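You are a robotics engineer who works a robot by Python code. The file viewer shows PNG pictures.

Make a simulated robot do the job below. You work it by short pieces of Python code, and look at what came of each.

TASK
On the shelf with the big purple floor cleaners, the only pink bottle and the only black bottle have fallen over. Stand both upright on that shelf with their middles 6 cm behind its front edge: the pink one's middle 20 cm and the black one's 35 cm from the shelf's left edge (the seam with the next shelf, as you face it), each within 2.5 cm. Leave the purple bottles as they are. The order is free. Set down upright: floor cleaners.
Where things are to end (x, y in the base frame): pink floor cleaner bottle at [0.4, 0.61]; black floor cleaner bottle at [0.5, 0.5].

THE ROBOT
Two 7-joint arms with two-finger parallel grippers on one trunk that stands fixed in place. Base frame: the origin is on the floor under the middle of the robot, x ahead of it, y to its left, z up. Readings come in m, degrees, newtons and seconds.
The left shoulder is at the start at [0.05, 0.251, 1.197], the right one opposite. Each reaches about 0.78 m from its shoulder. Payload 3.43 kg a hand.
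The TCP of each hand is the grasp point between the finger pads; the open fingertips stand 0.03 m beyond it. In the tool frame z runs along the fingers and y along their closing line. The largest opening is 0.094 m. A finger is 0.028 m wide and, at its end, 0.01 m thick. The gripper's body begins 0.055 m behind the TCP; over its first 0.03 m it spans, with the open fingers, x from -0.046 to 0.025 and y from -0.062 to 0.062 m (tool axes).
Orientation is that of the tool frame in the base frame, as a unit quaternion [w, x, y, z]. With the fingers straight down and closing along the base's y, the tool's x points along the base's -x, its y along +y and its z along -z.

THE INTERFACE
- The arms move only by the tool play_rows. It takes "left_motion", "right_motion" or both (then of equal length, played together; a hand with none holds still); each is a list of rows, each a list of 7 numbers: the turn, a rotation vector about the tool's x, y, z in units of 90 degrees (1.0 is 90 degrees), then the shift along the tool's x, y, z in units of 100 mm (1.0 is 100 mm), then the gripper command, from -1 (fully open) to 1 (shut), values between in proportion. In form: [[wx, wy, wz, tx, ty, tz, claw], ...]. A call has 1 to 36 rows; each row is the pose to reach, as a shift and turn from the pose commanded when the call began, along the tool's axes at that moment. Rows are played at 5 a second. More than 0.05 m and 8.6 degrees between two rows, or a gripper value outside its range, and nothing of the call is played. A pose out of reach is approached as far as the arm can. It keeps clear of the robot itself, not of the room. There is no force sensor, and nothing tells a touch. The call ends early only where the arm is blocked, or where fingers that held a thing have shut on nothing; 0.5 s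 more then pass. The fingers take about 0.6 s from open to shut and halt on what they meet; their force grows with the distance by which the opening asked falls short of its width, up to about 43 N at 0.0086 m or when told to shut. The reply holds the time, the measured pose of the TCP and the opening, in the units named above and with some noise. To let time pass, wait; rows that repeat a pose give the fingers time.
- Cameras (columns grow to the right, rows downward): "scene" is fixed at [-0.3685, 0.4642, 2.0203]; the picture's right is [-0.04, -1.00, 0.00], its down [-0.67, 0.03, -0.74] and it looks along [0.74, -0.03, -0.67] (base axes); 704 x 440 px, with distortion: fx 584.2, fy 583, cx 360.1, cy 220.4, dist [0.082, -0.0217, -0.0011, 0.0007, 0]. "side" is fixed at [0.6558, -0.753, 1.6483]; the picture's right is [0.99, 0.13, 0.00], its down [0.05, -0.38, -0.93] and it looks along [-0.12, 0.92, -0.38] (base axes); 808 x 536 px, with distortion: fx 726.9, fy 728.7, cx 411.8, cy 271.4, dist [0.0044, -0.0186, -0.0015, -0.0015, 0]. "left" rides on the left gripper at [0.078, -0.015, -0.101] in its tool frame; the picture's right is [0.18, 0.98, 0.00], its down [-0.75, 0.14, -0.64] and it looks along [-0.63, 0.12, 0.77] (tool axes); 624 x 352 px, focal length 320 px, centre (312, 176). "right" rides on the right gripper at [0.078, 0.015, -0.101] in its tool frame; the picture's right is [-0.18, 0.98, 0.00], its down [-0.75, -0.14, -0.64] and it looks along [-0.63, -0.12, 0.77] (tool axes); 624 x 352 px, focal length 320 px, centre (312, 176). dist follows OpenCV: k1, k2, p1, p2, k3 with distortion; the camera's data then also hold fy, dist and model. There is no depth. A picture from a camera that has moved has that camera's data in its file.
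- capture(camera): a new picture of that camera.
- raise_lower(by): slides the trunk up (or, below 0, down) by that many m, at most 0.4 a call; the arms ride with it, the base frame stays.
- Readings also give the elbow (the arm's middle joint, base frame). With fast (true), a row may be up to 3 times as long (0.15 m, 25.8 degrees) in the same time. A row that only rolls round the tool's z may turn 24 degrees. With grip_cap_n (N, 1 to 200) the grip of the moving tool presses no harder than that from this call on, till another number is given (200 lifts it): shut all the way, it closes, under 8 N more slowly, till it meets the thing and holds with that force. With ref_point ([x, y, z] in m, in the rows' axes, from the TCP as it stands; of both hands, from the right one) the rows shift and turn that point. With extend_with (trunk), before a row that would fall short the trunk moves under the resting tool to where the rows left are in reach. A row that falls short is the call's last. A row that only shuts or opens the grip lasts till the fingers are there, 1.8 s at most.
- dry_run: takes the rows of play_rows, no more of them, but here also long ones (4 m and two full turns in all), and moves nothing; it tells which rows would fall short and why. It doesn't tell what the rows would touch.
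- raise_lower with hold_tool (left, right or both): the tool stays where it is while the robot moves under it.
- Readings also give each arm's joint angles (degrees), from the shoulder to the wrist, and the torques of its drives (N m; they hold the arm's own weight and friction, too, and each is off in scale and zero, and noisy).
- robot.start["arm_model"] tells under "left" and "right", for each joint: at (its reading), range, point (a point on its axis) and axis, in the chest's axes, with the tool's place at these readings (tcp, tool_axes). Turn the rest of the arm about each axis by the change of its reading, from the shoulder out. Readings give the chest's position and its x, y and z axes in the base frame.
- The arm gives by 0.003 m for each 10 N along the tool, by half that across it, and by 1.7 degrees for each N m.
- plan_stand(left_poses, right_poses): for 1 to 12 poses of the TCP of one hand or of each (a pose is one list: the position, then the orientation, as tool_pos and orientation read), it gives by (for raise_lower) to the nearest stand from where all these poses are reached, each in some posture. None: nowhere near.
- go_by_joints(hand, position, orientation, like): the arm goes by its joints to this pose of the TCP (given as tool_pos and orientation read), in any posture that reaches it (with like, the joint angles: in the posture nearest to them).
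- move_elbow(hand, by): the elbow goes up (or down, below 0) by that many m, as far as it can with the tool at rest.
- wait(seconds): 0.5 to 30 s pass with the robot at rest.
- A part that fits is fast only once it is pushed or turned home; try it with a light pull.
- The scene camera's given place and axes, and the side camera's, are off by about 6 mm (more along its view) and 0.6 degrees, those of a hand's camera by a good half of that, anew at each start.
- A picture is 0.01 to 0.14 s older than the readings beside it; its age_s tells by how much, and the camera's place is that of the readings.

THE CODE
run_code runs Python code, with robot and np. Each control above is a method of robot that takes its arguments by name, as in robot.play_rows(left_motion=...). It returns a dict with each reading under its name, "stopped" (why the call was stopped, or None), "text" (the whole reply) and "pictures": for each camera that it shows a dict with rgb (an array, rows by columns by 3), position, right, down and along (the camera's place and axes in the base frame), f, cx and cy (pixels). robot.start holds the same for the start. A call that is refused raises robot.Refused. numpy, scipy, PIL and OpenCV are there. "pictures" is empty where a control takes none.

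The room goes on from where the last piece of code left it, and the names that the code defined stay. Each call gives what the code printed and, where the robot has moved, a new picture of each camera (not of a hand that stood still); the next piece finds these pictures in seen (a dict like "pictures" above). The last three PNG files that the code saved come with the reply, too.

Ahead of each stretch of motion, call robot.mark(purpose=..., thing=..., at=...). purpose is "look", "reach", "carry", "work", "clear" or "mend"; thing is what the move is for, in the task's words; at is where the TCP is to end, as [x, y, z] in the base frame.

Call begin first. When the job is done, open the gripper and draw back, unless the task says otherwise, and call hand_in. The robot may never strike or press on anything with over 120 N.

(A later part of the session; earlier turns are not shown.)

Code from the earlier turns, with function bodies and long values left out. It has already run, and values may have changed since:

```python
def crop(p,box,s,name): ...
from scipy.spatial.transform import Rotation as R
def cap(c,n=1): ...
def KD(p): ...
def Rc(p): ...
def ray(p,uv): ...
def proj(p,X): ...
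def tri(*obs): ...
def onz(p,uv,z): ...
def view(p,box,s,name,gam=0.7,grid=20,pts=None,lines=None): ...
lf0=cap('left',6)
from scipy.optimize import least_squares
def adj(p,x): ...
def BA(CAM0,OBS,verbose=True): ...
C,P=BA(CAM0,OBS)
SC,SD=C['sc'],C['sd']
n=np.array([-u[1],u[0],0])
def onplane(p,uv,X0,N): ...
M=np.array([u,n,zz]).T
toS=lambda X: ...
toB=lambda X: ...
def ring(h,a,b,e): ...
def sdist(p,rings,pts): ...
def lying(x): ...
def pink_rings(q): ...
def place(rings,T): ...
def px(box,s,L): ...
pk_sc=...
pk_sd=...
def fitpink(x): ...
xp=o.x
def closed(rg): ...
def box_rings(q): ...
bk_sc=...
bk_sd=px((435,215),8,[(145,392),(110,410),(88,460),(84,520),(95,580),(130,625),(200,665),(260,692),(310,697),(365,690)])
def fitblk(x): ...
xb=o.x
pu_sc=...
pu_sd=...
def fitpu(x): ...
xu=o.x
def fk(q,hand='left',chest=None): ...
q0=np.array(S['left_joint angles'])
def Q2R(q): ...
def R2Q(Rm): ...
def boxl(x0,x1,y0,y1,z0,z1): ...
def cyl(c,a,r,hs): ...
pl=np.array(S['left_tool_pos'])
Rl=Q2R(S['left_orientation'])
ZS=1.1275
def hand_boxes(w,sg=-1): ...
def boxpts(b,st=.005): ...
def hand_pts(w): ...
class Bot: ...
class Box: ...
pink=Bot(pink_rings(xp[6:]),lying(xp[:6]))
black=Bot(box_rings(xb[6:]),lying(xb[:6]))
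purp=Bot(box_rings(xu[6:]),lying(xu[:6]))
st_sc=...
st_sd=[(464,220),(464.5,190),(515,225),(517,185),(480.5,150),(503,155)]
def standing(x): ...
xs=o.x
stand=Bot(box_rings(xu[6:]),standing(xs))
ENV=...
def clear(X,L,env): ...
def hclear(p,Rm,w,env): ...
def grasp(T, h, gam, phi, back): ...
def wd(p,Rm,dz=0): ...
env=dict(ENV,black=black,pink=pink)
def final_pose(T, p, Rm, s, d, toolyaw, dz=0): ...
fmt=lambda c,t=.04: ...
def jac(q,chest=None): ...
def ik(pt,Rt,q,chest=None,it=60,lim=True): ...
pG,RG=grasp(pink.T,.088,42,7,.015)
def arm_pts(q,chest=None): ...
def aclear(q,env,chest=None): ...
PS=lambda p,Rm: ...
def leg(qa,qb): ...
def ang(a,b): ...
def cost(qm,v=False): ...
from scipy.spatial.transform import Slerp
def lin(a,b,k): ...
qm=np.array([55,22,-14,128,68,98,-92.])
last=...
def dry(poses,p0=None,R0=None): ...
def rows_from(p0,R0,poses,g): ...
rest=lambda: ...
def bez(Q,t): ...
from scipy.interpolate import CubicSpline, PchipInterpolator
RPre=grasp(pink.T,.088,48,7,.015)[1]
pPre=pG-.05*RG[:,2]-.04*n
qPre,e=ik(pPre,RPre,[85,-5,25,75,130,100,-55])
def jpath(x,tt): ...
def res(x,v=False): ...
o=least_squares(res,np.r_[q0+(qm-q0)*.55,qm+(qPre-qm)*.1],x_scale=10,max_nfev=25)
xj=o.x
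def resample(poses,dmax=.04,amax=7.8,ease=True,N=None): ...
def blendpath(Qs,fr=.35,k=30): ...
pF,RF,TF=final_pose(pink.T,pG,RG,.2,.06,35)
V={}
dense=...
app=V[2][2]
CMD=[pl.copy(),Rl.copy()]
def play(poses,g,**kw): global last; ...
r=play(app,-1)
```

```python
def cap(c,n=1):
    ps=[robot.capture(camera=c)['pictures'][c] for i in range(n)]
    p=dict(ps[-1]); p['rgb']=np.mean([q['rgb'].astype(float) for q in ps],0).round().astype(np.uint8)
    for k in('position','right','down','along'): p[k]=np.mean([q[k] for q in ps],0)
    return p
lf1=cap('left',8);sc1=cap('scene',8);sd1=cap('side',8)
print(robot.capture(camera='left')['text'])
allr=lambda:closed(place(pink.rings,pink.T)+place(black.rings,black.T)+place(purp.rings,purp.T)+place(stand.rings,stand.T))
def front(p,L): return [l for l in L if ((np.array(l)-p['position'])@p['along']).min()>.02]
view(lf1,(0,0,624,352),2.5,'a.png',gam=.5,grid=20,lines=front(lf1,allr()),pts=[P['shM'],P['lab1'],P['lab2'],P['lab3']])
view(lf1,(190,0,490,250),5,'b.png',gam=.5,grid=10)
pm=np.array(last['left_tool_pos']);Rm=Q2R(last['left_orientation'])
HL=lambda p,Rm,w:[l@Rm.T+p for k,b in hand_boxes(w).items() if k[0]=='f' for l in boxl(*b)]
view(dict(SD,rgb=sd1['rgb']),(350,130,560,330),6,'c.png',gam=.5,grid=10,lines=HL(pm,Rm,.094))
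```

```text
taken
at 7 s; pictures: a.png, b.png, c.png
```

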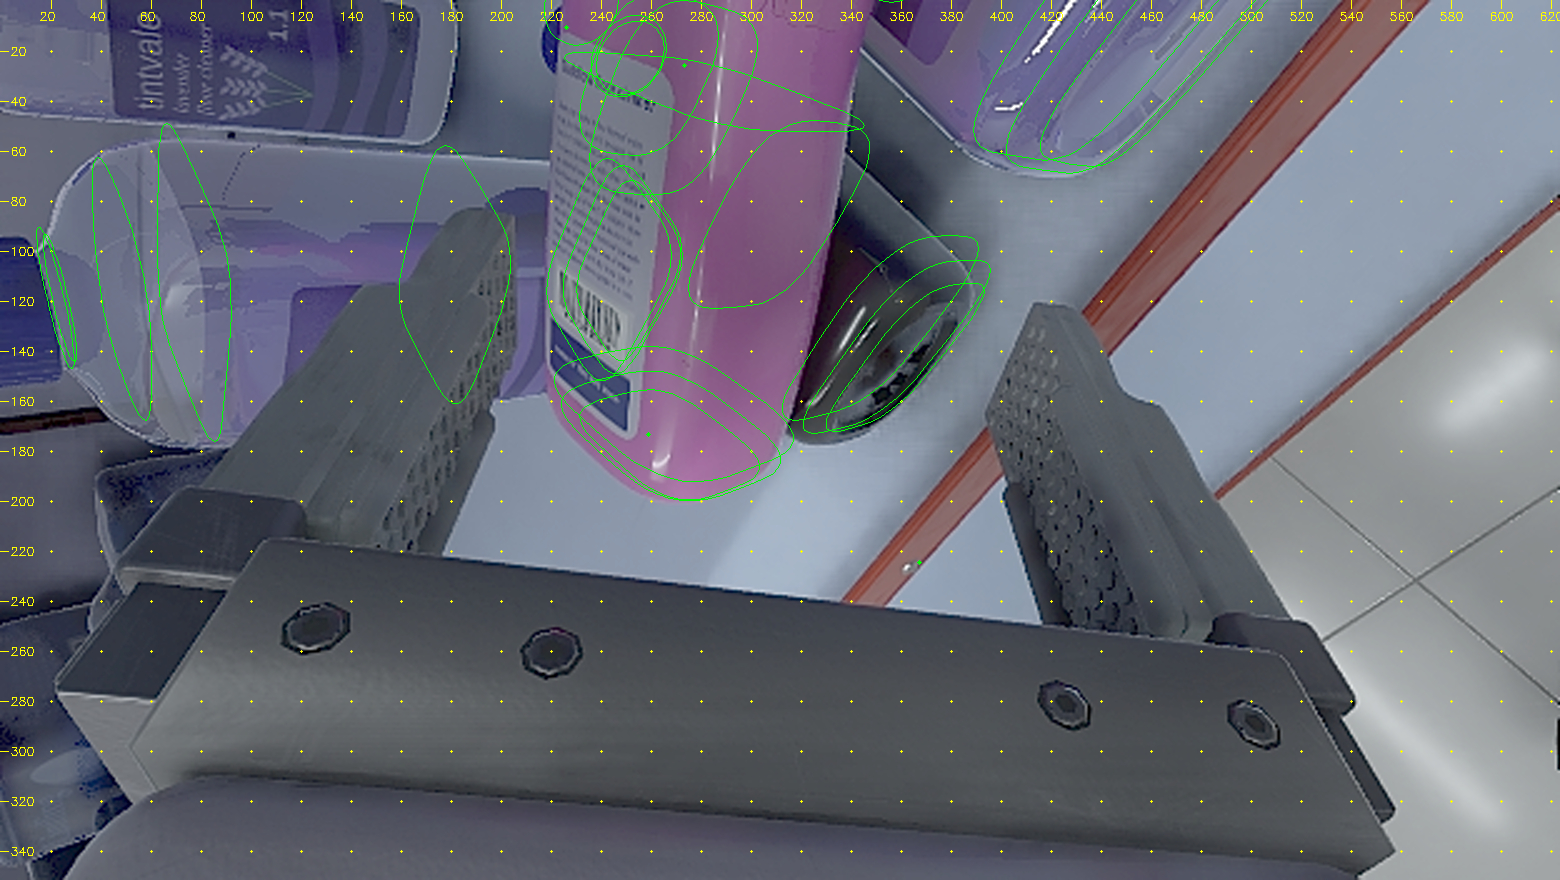

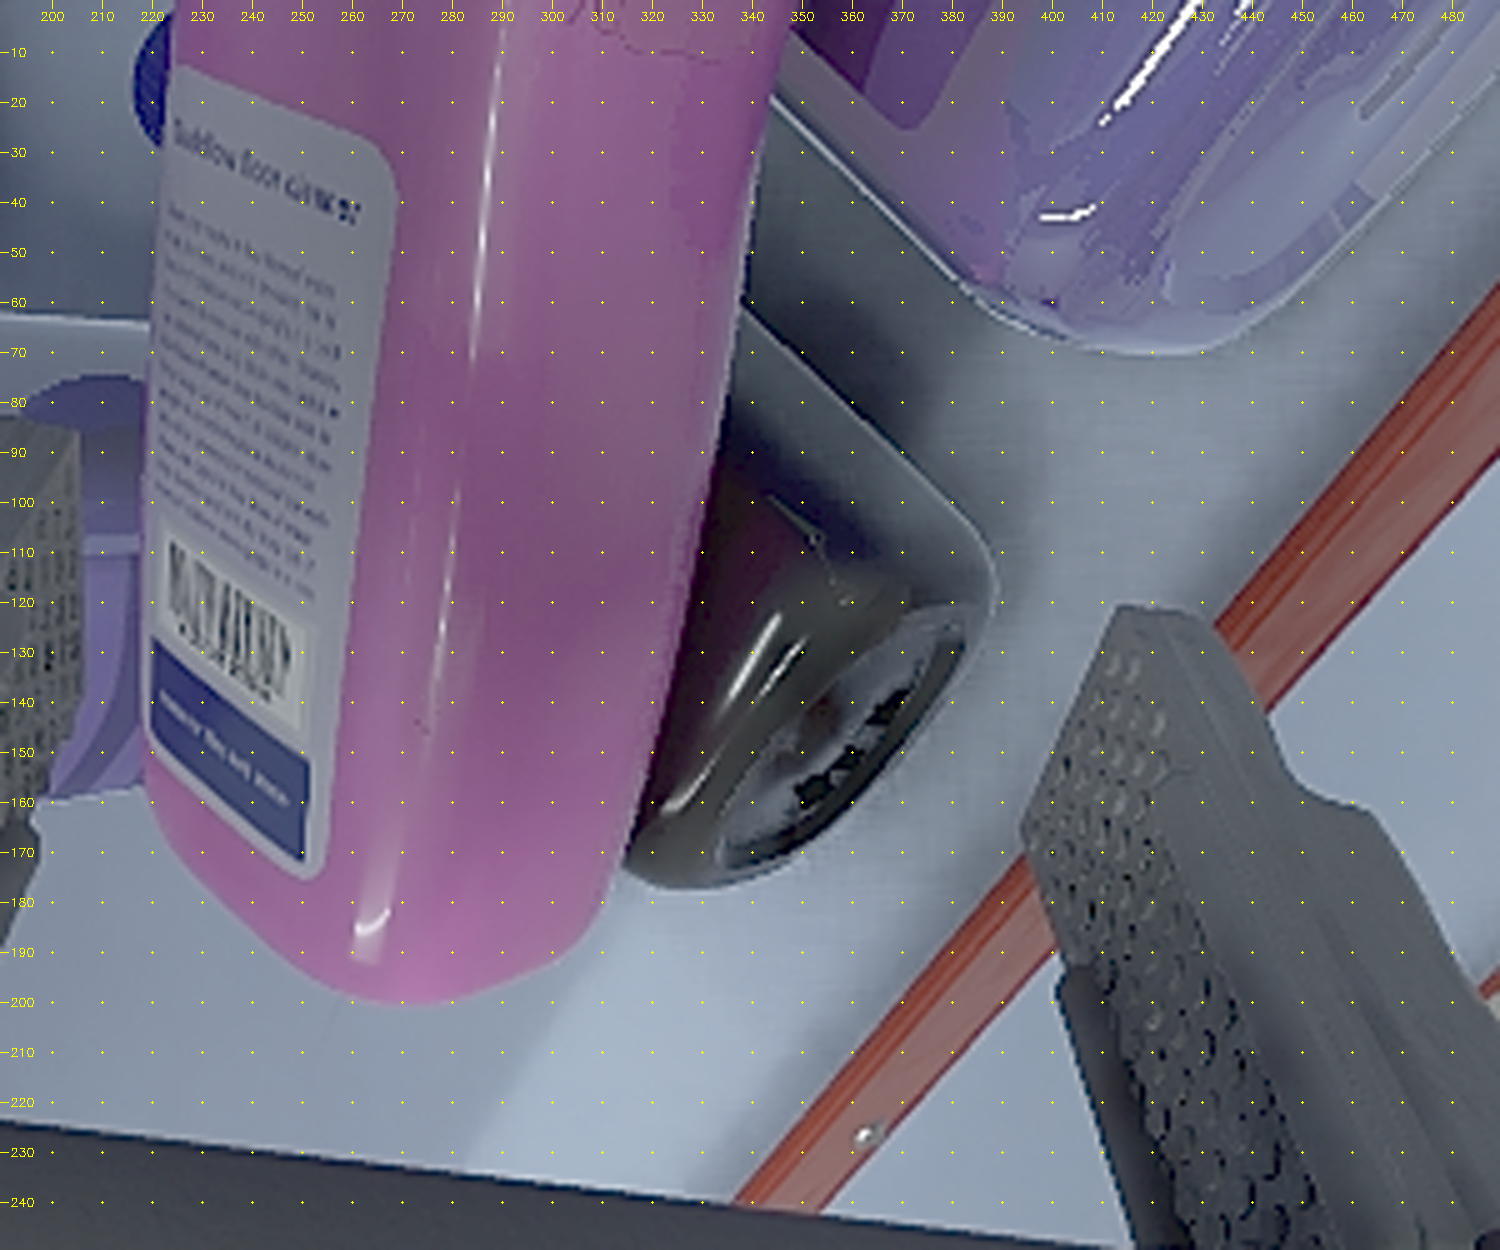

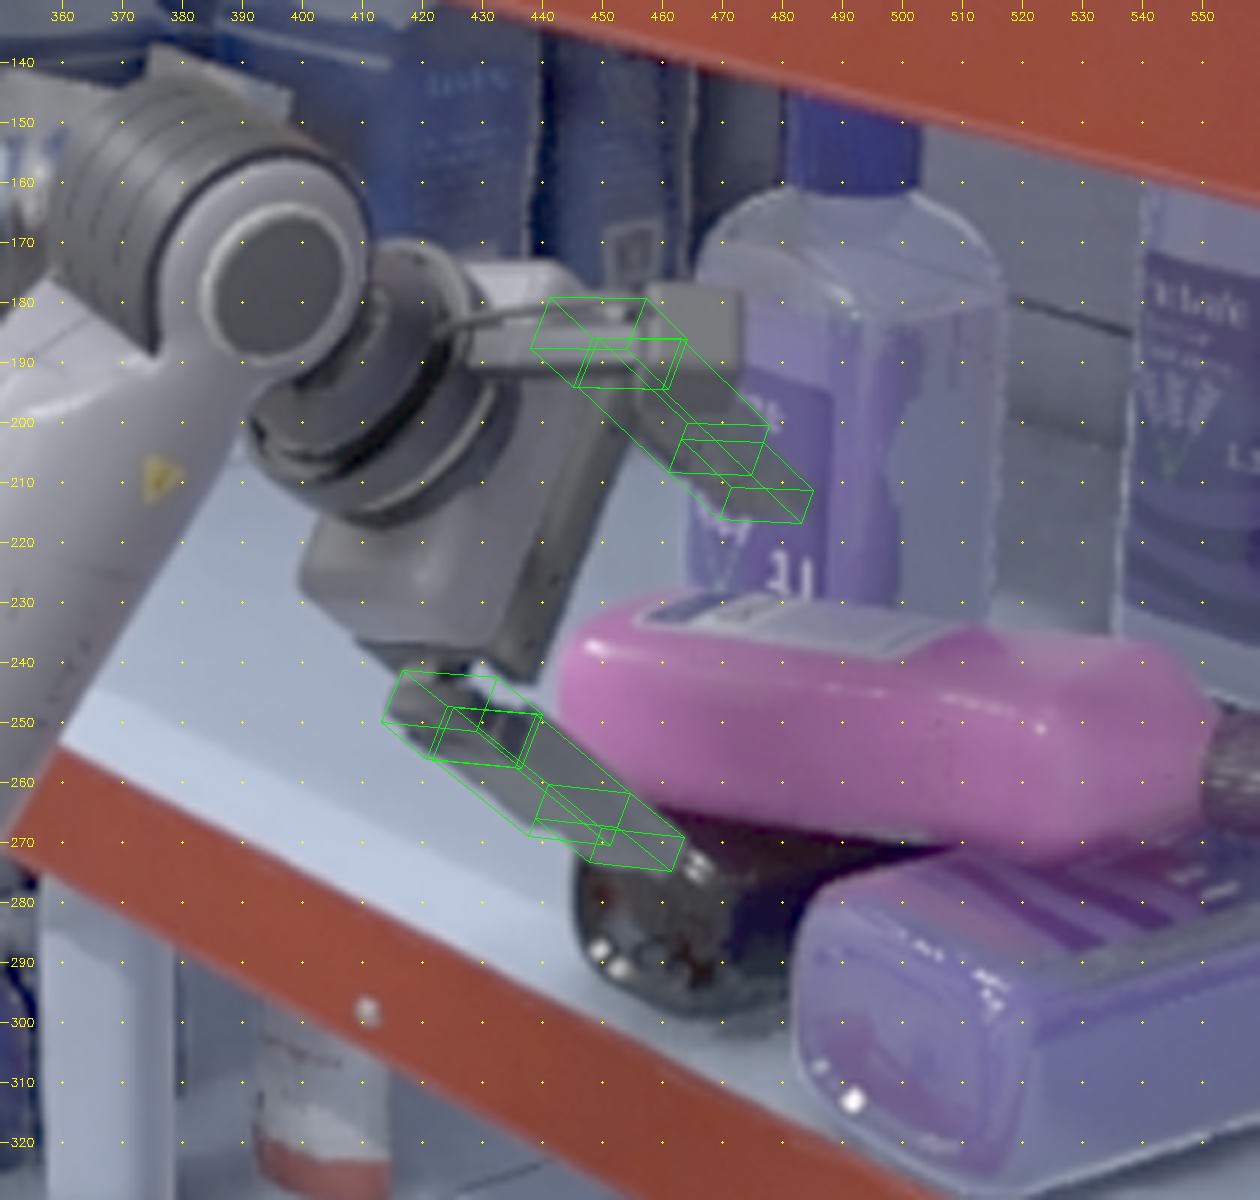

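```python
tips=np.array([[.014,.047,.03],[-.014,.047,.03],[.014,-.047,.03],[-.014,-.047,.03]]);tuv=np.array([(412.5,120.5),(394,166),(205.5,85),(206,138)])
print('cam in tool',Rm.T@(lf1['position']-pm),(Rc(lf1)@Rm).round(4))
print('start cam in tool',Rl.T@(lf0['position']-pl),(Rc(lf0)@Rl).round(4))
print(proj(lf1,tips@Rm.T+pm)-tuv); print(proj(lf0,tips@Rl.T+pl)-tuv)
print(proj(lf1,np.array([P['shM'],P['lab1'],P['lab2']]))-[(363,227),(254.5,177.5),(270,29.5)])
def rr(x):
    c=adj(lf1,x)
    return np.r_[(proj(c,tips@Rm.T+pm)-tuv).ravel()/2,(proj(c,np.array([P['shM'],P['lab1'],P['lab2']]))-[(363,227),(254.5,177.5),(270,29.5)]).ravel()/3,x[:3]/.002,x[3:]/np.radians(.3)]
o=least_squares(rr,np.zeros(6),x_scale=.01);print(o.x[:3]@Rm,np.degrees(o.x[3:])@Rm,o.fun.round(1))
HC=np.r_[Rc(lf1)@o.x[:3],Rc(lf1)@o.x[3:]]
def hadj(p): return adj(p,np.r_[Rc(p).T@HC[:3],Rc(p).T@HC[3:]])
L1=hadj(lf1)
pk_l=px((190,0),5,[(168,70),(160,180),(150,330),(143,470),(141,620),(141,740),(152,820),(200,885),(260,940),(330,985),(410,1003),(480,993),(560,960),(600,915),(622,865),(660,730),(700,540),(730,380),(750,220),(770,100)])
bk_l=px((190,0),5,[(745,305),(830,385),(920,470),(980,535),(998,585),(985,640),(940,715),(880,785),(820,845),(760,875),(690,889),(630,872)])
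pu_l=px((190,0),5,[(772,100),(860,190),(950,280),(1010,325),(1090,350),(1180,353),(1240,335),(1320,270),(1400,185),(1490,80)])
st_l=px((0,0),2.5,[(48,235),(60,195),(100,160),(170,141),(300,146),(450,155),(545,160),(545,394),(500,399),(230,441),(170,443),(120,425),(80,395)])
def ring2(h,a,b,e): return ring(h,a,b,max(e,1.5))
def fitpink(x):
    rg=place(pink_rings(x[6:]),lying(x[:6]))
    return np.r_[sdist(SC,rg,pk_sc),sdist(SD,rg,pk_sd),sdist(L1,rg,pk_l)/1.5,(x[-1]-3.5)/1.,x[5]/3]
o=least_squares(fitpink,xp,x_scale=[.01]*3+[3]*3+[.01]*8+[1],loss='soft_l1');xp=o.x;print(xp,o.cost)
def blk_rings(q):
    a,b,hs,hn,H,rc,e,rb=q
    return [ring(0,a-rb,b-rb,e),ring(.3*rb,a-.3*rb,b-.3*rb,e),ring(rb*1.2,a,b,e),ring(hs/2,a,b,e),ring(hs,a,b,e),ring(hs+.55*(hn-hs),rc+.72*(a-rc),rc+.72*(b-rc),2.6),ring(hn,rc*.9,rc*.9,2),ring(hn+.001,rc,rc,2),ring(H,rc,rc,2)]
def fitblk(x):
    rg=place(blk_rings(x[6:]),lying(x[:6]))
    return np.r_[sdist(SC,rg,bk_sc[2:]),sdist(SD,rg,bk_sd),sdist(L1,rg,bk_l)/1.5,sdist(L1,rg,[(216.5,18),(219,7),(220,27)])/3,(x[-2]-3.2)/.7,(x[-1]-.01)/.004,x[5]/1,x[4]/.5,(x[2]-x[7]-ZS)/.002,(x[10]-x[9]-.025)/.003,(x[11]-.016)/.002,(x[9]-x[8]-.035)/.01]
o=least_squares(fitblk,np.r_[xb[:13],.01],x_scale=[.003]*3+[1]*3+[.003]*6+[.2,.002],loss='soft_l1',bounds=([-9]*3+[-180]*3+[0]*6+[2,.002],[9]*3+[180]*3+[1]*6+[6,.02]));xb=o.x;print(xb,o.cost)
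def fitpu(x):
    rg=place(box_rings(x[6:13]),lying(x[:6]));r2=place(box_rings(x[6:13]),standing(x[13:]))
    return np.r_[sdist(SC,rg,pu_sc),sdist(SD,rg,pu_sd),sdist(L1,rg,pu_l)/1.5,sdist(SC,r2,st_sc),sdist(SD,r2,st_sd),sdist(L1,r2,st_l)/1.5,(x[12]-4.5)/1.,x[5]/1,x[4]/.5,(x[2]-x[7]-ZS)/.002,(x[10]-x[9]-.025)/.005,(x[9]-x[8]-.03)/.01]
o=least_squares(fitpu,np.r_[xu,xs],x_scale=[.01]*3+[3]*3+[.01]*6+[.3,.01,.01,3],loss='soft_l1');xu=o.x[:13];xs=o.x[13:];print(xu,xs,o.cost)
pink=Bot(pink_rings(xp[6:]),lying(xp[:6]));black=Bot(blk_rings(xb[6:]),lying(xb[:6])); purp=Bot(box_rings(xu[6:]),lying(xu[:6]));stand=Bot(box_rings(xu[6:]),standing(xs))
ENV.update(purp=purp,stand=stand);env=dict(ENV,black=black,pink=pink)
view(L1,(0,0,624,352),2.5,'a.png',gam=.5,grid=20,lines=front(L1,allr()+HL(pm,Rm,.094)))
```

```text
cam in tool [ 0.0784 -0.015  -0.1006] [[ 0.1838  0.983   0.0021]
 [-0.7542  0.1424 -0.6411]
 [-0.6304  0.1162  0.7675]]
start cam in tool [ 0.0783 -0.0143 -0.1024] [[ 0.1824  0.9832 -0.0003]
 [-0.7522  0.1394 -0.6441]
 [-0.6333  0.1177  0.7649]]
[[ 6.3161 -1.4614]
 [ 3.4912 -0.1029]
 [ 6.1388 -1.7569]
 [ 6.4431 -0.5065]]
[[ 3.5346 -5.3067]
 [ 1.2011 -3.9947]
 [ 4.8837 -5.0145]
 [ 5.4559 -3.8767]]
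[[ 4.1845 -2.4386]
 [ 4.3789 -4.2505]
 [ 3.4908 -3.6977]]
[0.0006 0.002  0.0004] [-0.1168  0.1395 -0.0726] [ 0.5  0.  -0.7  0.7  0.2 -0.1  0.6  0.5  0.4 -0.5  0.1 -1.  -0.6 -0.7
  0.1 -0.7 -0.8 -0.6 -0.2 -0.2]
[ 0.4517  0.0548  1.21   16.2386  5.8459 -1.3279  0.0357  0.0274  0.0313
  0.0407  0.1566  0.1863  0.2138  0.016   3.2175] 7.11923438738918
[ 0.4967  0.0239  1.1592 89.1603  0.185   0.2802  0.0342  0.0312  0.1309
  0.1666  0.1919  0.0162  3.5609  0.0151] 10.266715480409417
[ 0.6086  0.0177  1.1641 85.2053 -0.0098  0.2646  0.0467  0.0344  0.1714
  0.2012  0.23    0.0203  4.5825] [ 0.4064  0.1835 -8.6644] 14.749196603260437
at 7 s; pictures: a.png
```

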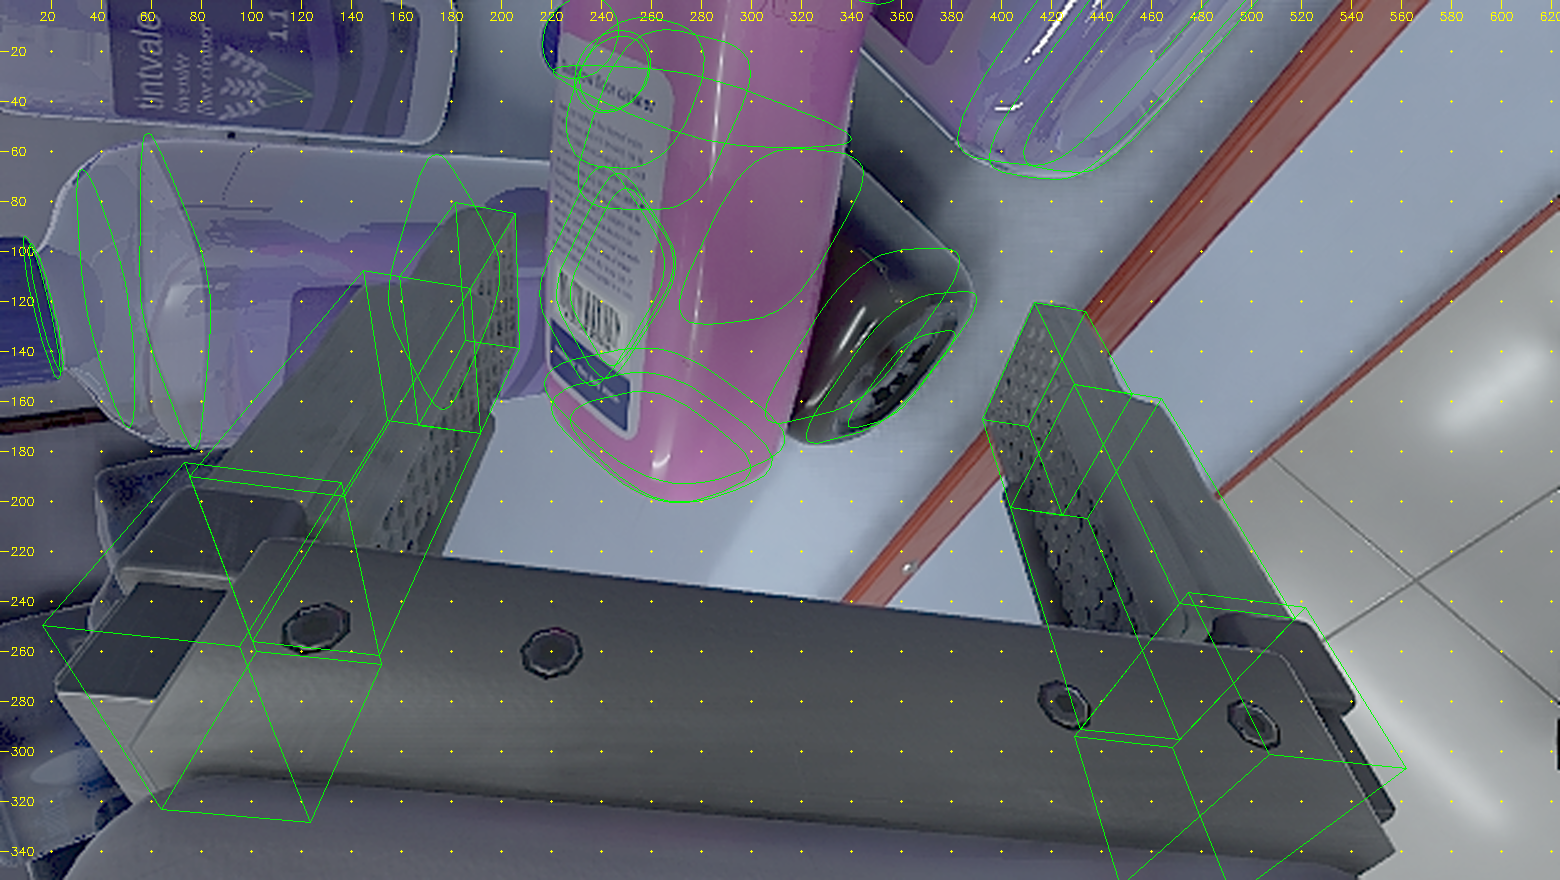

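```python
CMD=[pm.copy(),Rm.copy()]
def contacts(bot,p,Rm):
    Y=(bot.P@bot.T[1].T+bot.T[0]-p)@Rm;Y=Y[abs(Y[:,0])<.014]
    return Y[Y[:,1].argmax()].round(4),Y[Y[:,1].argmin()].round(4)
for gam in(38,42,46):
  for phi in (7,10):
   for back in(.011,.015):
    best=None
    for h in np.arange(.078,.095,.001):
        p,Rg=grasp(pink.T,h,gam,phi,back);c=hclear(p,Rg,.085,env)
        sc_=min(c['black'][0],c['purp'][0])
        if best is None or sc_>best[0]: best=(sc_,round(float(h),3),c['upper'],c['pink'][0],contacts(pink,p,Rg))
    print(gam,phi,back,best)
```

```text
38 7 0.011 (0.0027, 0.086, (0.0121, 'wrist'), 0.0057, (array([-0.01  ,  0.0368,  0.006 ]), array([-0.0019, -0.0368,  0.0145])))
38 7 0.015 (0.0027, 0.085, (0.0101, 'wrist'), 0.0058, (array([-0.009 ,  0.0368,  0.0101]), array([-0.004 , -0.0368,  0.0183])))
38 10 0.011 (0.0027, 0.085, (0.0148, 'wrist'), 0.0058, (array([-0.0088,  0.0368,  0.0057]), array([-0.0011, -0.0368,  0.0146])))
38 10 0.015 (0.0029, 0.085, (0.0131, 'wrist'), 0.0057, (array([-0.0088,  0.0368,  0.0097]), array([-0.0011, -0.0368,  0.0186])))
42 7 0.011 (0.0021, 0.086, (0.0237, 'wrist'), 0.0061, (array([-0.0097,  0.0364,  0.0035]), array([-0.0053, -0.0364,  0.0167])))
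42 7 0.015 (0.0027, 0.086, (0.0222, 'wrist'), 0.0061, (array([-0.0097,  0.0364,  0.0075]), array([-0.0023, -0.0364,  0.0211])))
42 10 0.011 (0.0027, 0.086, (0.0265, 'wrist'), 0.0061, (array([-0.0093,  0.0364,  0.003 ]), array([-0.0026, -0.0364,  0.0169])))
42 10 0.015 (0.0028, 0.086, (0.0252, 'wrist'), 0.0061, (array([-0.0093,  0.0364,  0.007 ]), array([-0.0026, -0.0364,  0.0209])))
46 7 0.011 (0.0018, 0.087, (0.0362, 'wrist'), 0.0066, (array([-0.0104,  0.0359,  0.0008]), array([-0.0036, -0.0359,  0.0195])))
46 7 0.015 (0.0022, 0.087, (0.0352, 'wrist'), 0.0066, (array([-0.0104,  0.0359,  0.0048]), array([-0.0036, -0.0359,  0.0235])))
46 10 0.011 (0.0021, 0.087, (0.0388, 'wrist'), 0.0066, (array([-0.0099,  0.0359,  0.0003]), array([-0.004 , -0.0359,  0.0193])))
46 10 0.015 (0.0027, 0.087, (0.038, 'wrist'), 0.0066, (array([-0.0099,  0.0359,  0.0043]), array([-0.004 , -0.0359,  0.0233])))
at 7 s; pictures: none, as the robot has not moved
```

```python
pG,RG=grasp(pink.T,.086,40,7,.010)
def smooth(keys,k=20):
    Pp=np.array([p for p,_ in keys]);R0=keys[len(keys)//2][1];rv=np.array([R.from_matrix(R0.T@r).as_rotvec() for _,r in keys])
    c=np.r_[0,np.cumsum(np.sqrt(np.linalg.norm(np.diff(Pp,axis=0),axis=1)**2+(.15*np.linalg.norm(np.diff(rv,axis=0),axis=1))**2))]
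    tt=np.linspace(0,c[-1],k*(len(keys)-1)+1)
    return [(toB(p),R0@R.from_rotvec(r).as_matrix()) for p,r in zip(PchipInterpolator(c,toS(Pp))(tt),PchipInterpolator(c,rv)(tt))]
gw=lambda w:1-2*np.asarray(w)/.094
path=resample(smooth([tuple(CMD),(pG-.03*RG[:,2]-.002*RG[:,1]*0,grasp(pink.T,.086,42,7,.01)[1]),(pG,RG)]),dmax=.014,amax=4)
ws=np.interp(np.arange(len(path)),[0,len(path)-4],[.094,.086])
ok=1
for (p,Rr),w in zip(path,ws):
    c=hclear(p,Rr,w,env);print(toS(p),round(w,3),fmt(c,.025));ok=min(ok,min(v[0] for v in c.values()))
d=dry(path,*CMD);print(d)
if ok>.0015 and d.startswith('every'):
    robot.mark(purpose='reach',thing='pink floor cleaner bottle',at=[float(v) for v in pG])
    r=play(path,gw(ws))
```

```text
[ 0.5342 -0.0002  1.2657] 0.094 {}
[0.5337 0.0129 1.2641] 0.092 {}
[0.5334 0.0258 1.2609] 0.09 {'purp': (0.02, 'f+1_0'), 'pink': (0.0242, 'f-1_0')}
[0.5332 0.0382 1.2562] 0.088 {'purp': (0.013, 'f+1_0'), 'black': (0.0219, 'f+1_0'), 'pink': (0.0155, 'f+1_0')}
[0.5331 0.0501 1.2505] 0.086 {'upper': (0.0207, 'wrist'), 'purp': (0.0081, 'f+1_0'), 'black': (0.0144, 'f+1_0'), 'pink': (0.0066, 'f+1_0')}
[0.5332 0.0606 1.2425] 0.086 {'upper': (0.0145, 'wrist'), 'purp': (0.0047, 'f+1_0'), 'black': (0.0074, 'f+1_0'), 'pink': (0.0042, 'f+1_0')}
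[0.5334 0.0686 1.232 ] 0.086 {'upper': (0.0155, 'wrist'), 'purp': (0.0029, 'f+1_0'), 'black': (0.0032, 'f+1_0'), 'pink': (0.0054, 'f+1_0')}
[0.5336 0.0722 1.2264] 0.086 {'upper': (0.0181, 'wrist'), 'purp': (0.0027, 'f+1_0'), 'black': (0.0021, 'f+1_0'), 'pink': (0.0064, 'f+1_0')}
every row is in reach
stopped None t 9.6 tcp [0.5341 0.0708 1.2295] err [ 0.0004 -0.0013  0.0031] [ 0.2586 -0.1367  0.3718] w 0.085
[85.1, -9.0, 28.8, 56.6, 126.0, 93.1, -58.9] [16.02, 0.07, -2.78, 4.52, -0.01, -0.7, -0.02] elbow [ 0.4433 -0.2595  1.1912] chest [-0.0005, 0.0006, 1.1973]
at 10 s; pictures: scene, left, side
```

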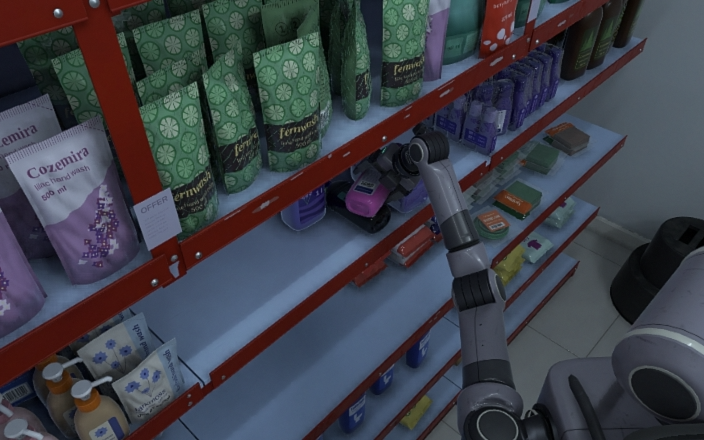

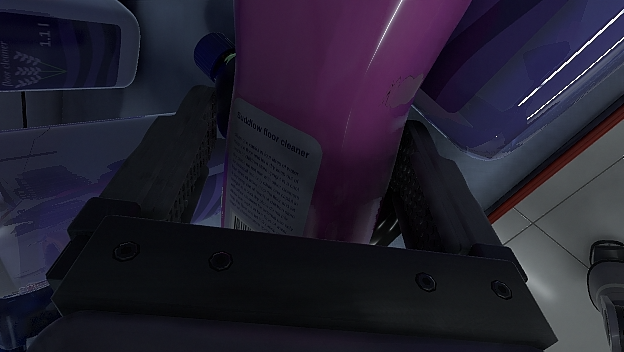

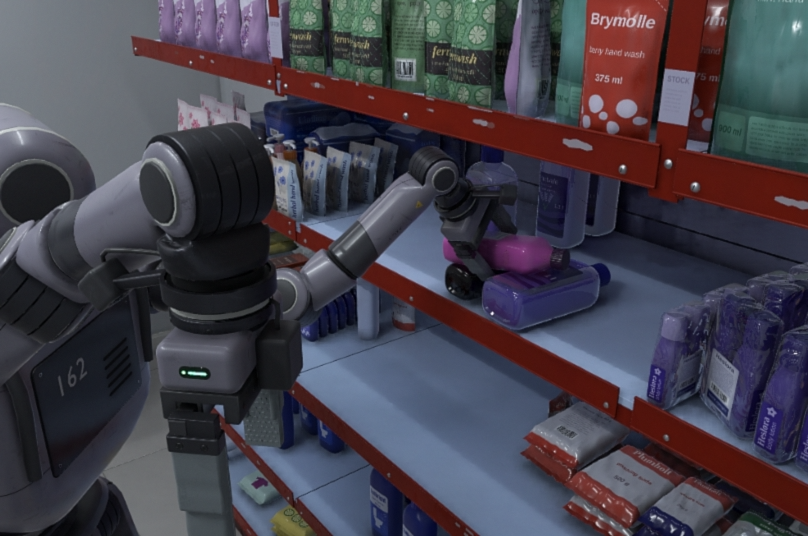

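```python
CT=(Rm.T@(lf1['position']-pm),Rc(lf1)@Rm)
CT=(np.array([.078,-.015,-.101]),R.from_matrix((Rc(lf1)@Rm+Rc(lf0)@Rl)/2).as_matrix())
def tool_from(c):
    Rt=R.from_matrix(Rc(c).T@CT[1]).as_matrix();return c['position']-Rt@CT[0],Rt
print([robot.capture(camera='left')['pictures']['left']['position'] for i in range(3)])
lf2=cap('left',8);sd2=cap('side',8);p2,R2=tool_from(lf2);print((p2-pG)@M,np.degrees(R.from_matrix(R2@RG.T).as_rotvec())@M)
pj,Rj,_,_=fk(last['left_joint angles']);print('fk',(pj-pG)@M)
view(hadj(lf2),(0,0,624,352),2.5,'a.png',gam=.5,grid=20,lines=front(lf2,allr()+HL(p2,R2,.085)))
view(dict(SD,rgb=sd2['rgb']),(400,140,620,340),6,'c.png',gam=.5,grid=10,lines=HL(p2,R2,.085))
print(contacts(pink,p2,R2))
```

```text
[array([0.6619, 0.3062, 1.3309]), array([0.6619, 0.3062, 1.3309]), array([0.6619, 0.3062, 1.3309])]
[-0.0008 -0.0016  0.0033] [ 0.2558 -0.1652  0.4305]
fk [ 0.0005 -0.0009  0.0033]
(array([0.0113, 0.0379, 0.0096]), array([-0.0134, -0.0355,  0.0171]))
at 10 s; pictures: a.png, c.png
```

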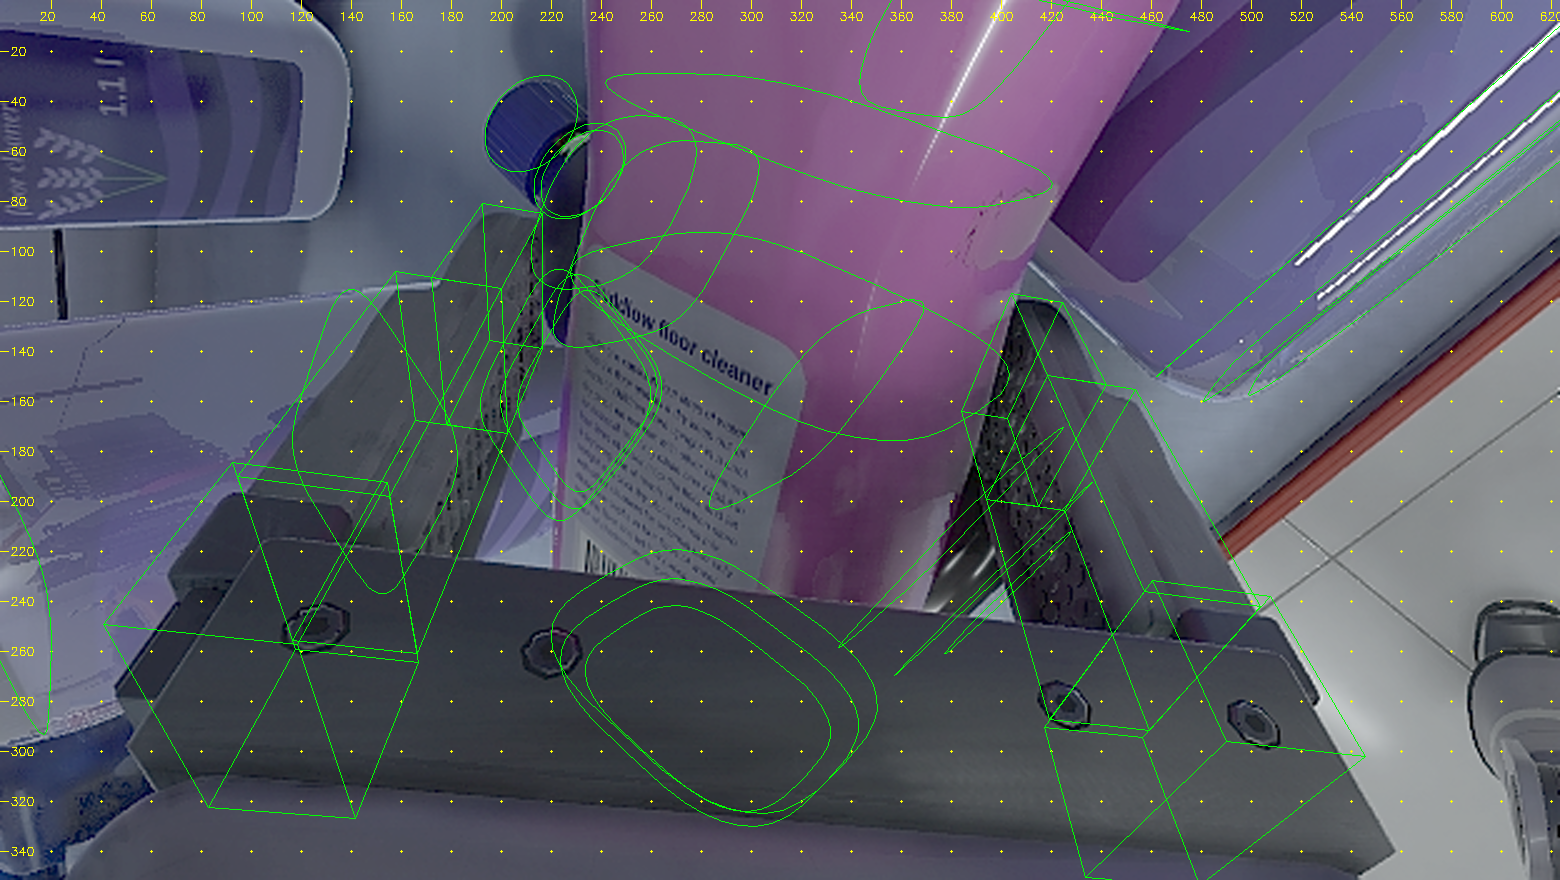

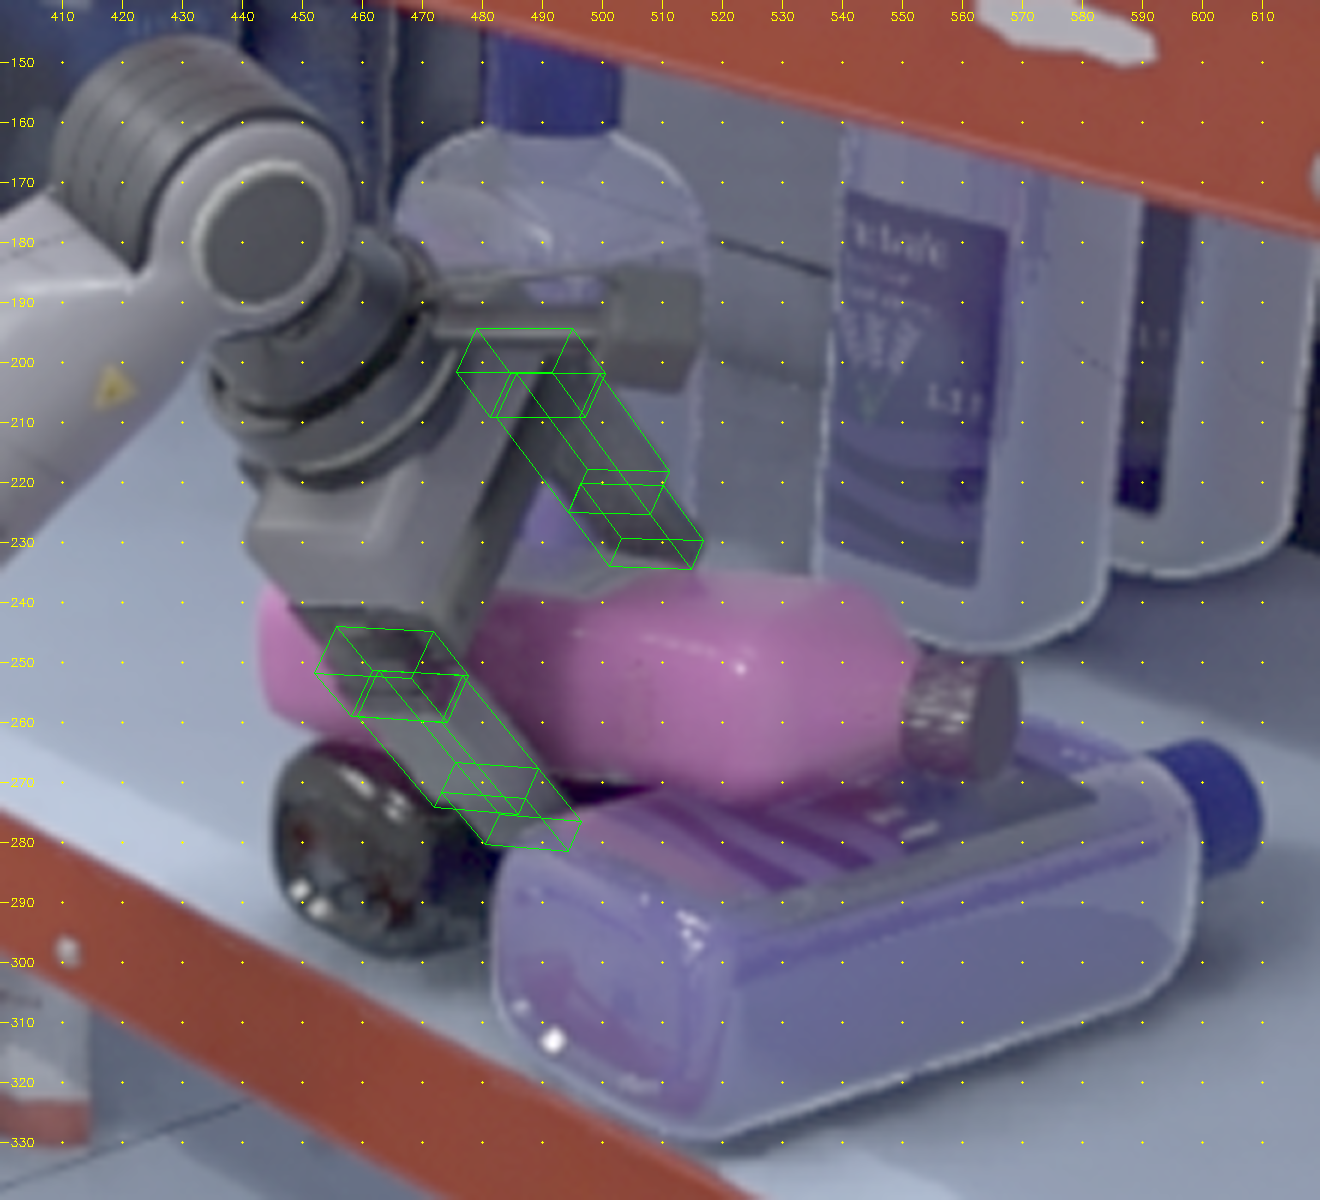

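```python
r=play([tuple(CMD)],1)
lf3=cap('left',6);sd3=cap('side',6);p3,R3=tool_from(lf3)
view(hadj(lf3),(0,0,624,352),2.5,'a.png',gam=.5,grid=20,lines=front(lf3,closed(place(pink.rings,pink.T))+HL(p3,R3,r['left_width'])))
view(dict(SD,rgb=sd3['rgb']),(400,140,620,340),6,'c.png',gam=.5,grid=10,lines=closed(place(pink.rings,pink.T)))
```

```text
stopped None t 10.7 tcp [0.534  0.0712 1.2295] err [ 0.0004 -0.001   0.0031] [0.3721 0.0044 0.1579] w 0.0731
[85.0, -9.0, 28.9, 56.8, 126.1, 93.0, -59.2] [16.71, 0.16, -2.84, 4.65, 0.12, -0.63, -0.01] elbow [ 0.4453 -0.2577  1.1906] chest [-0.0005, 0.0006, 1.1973]
at 11 s; pictures: scene, left, side, a.png, c.png
```

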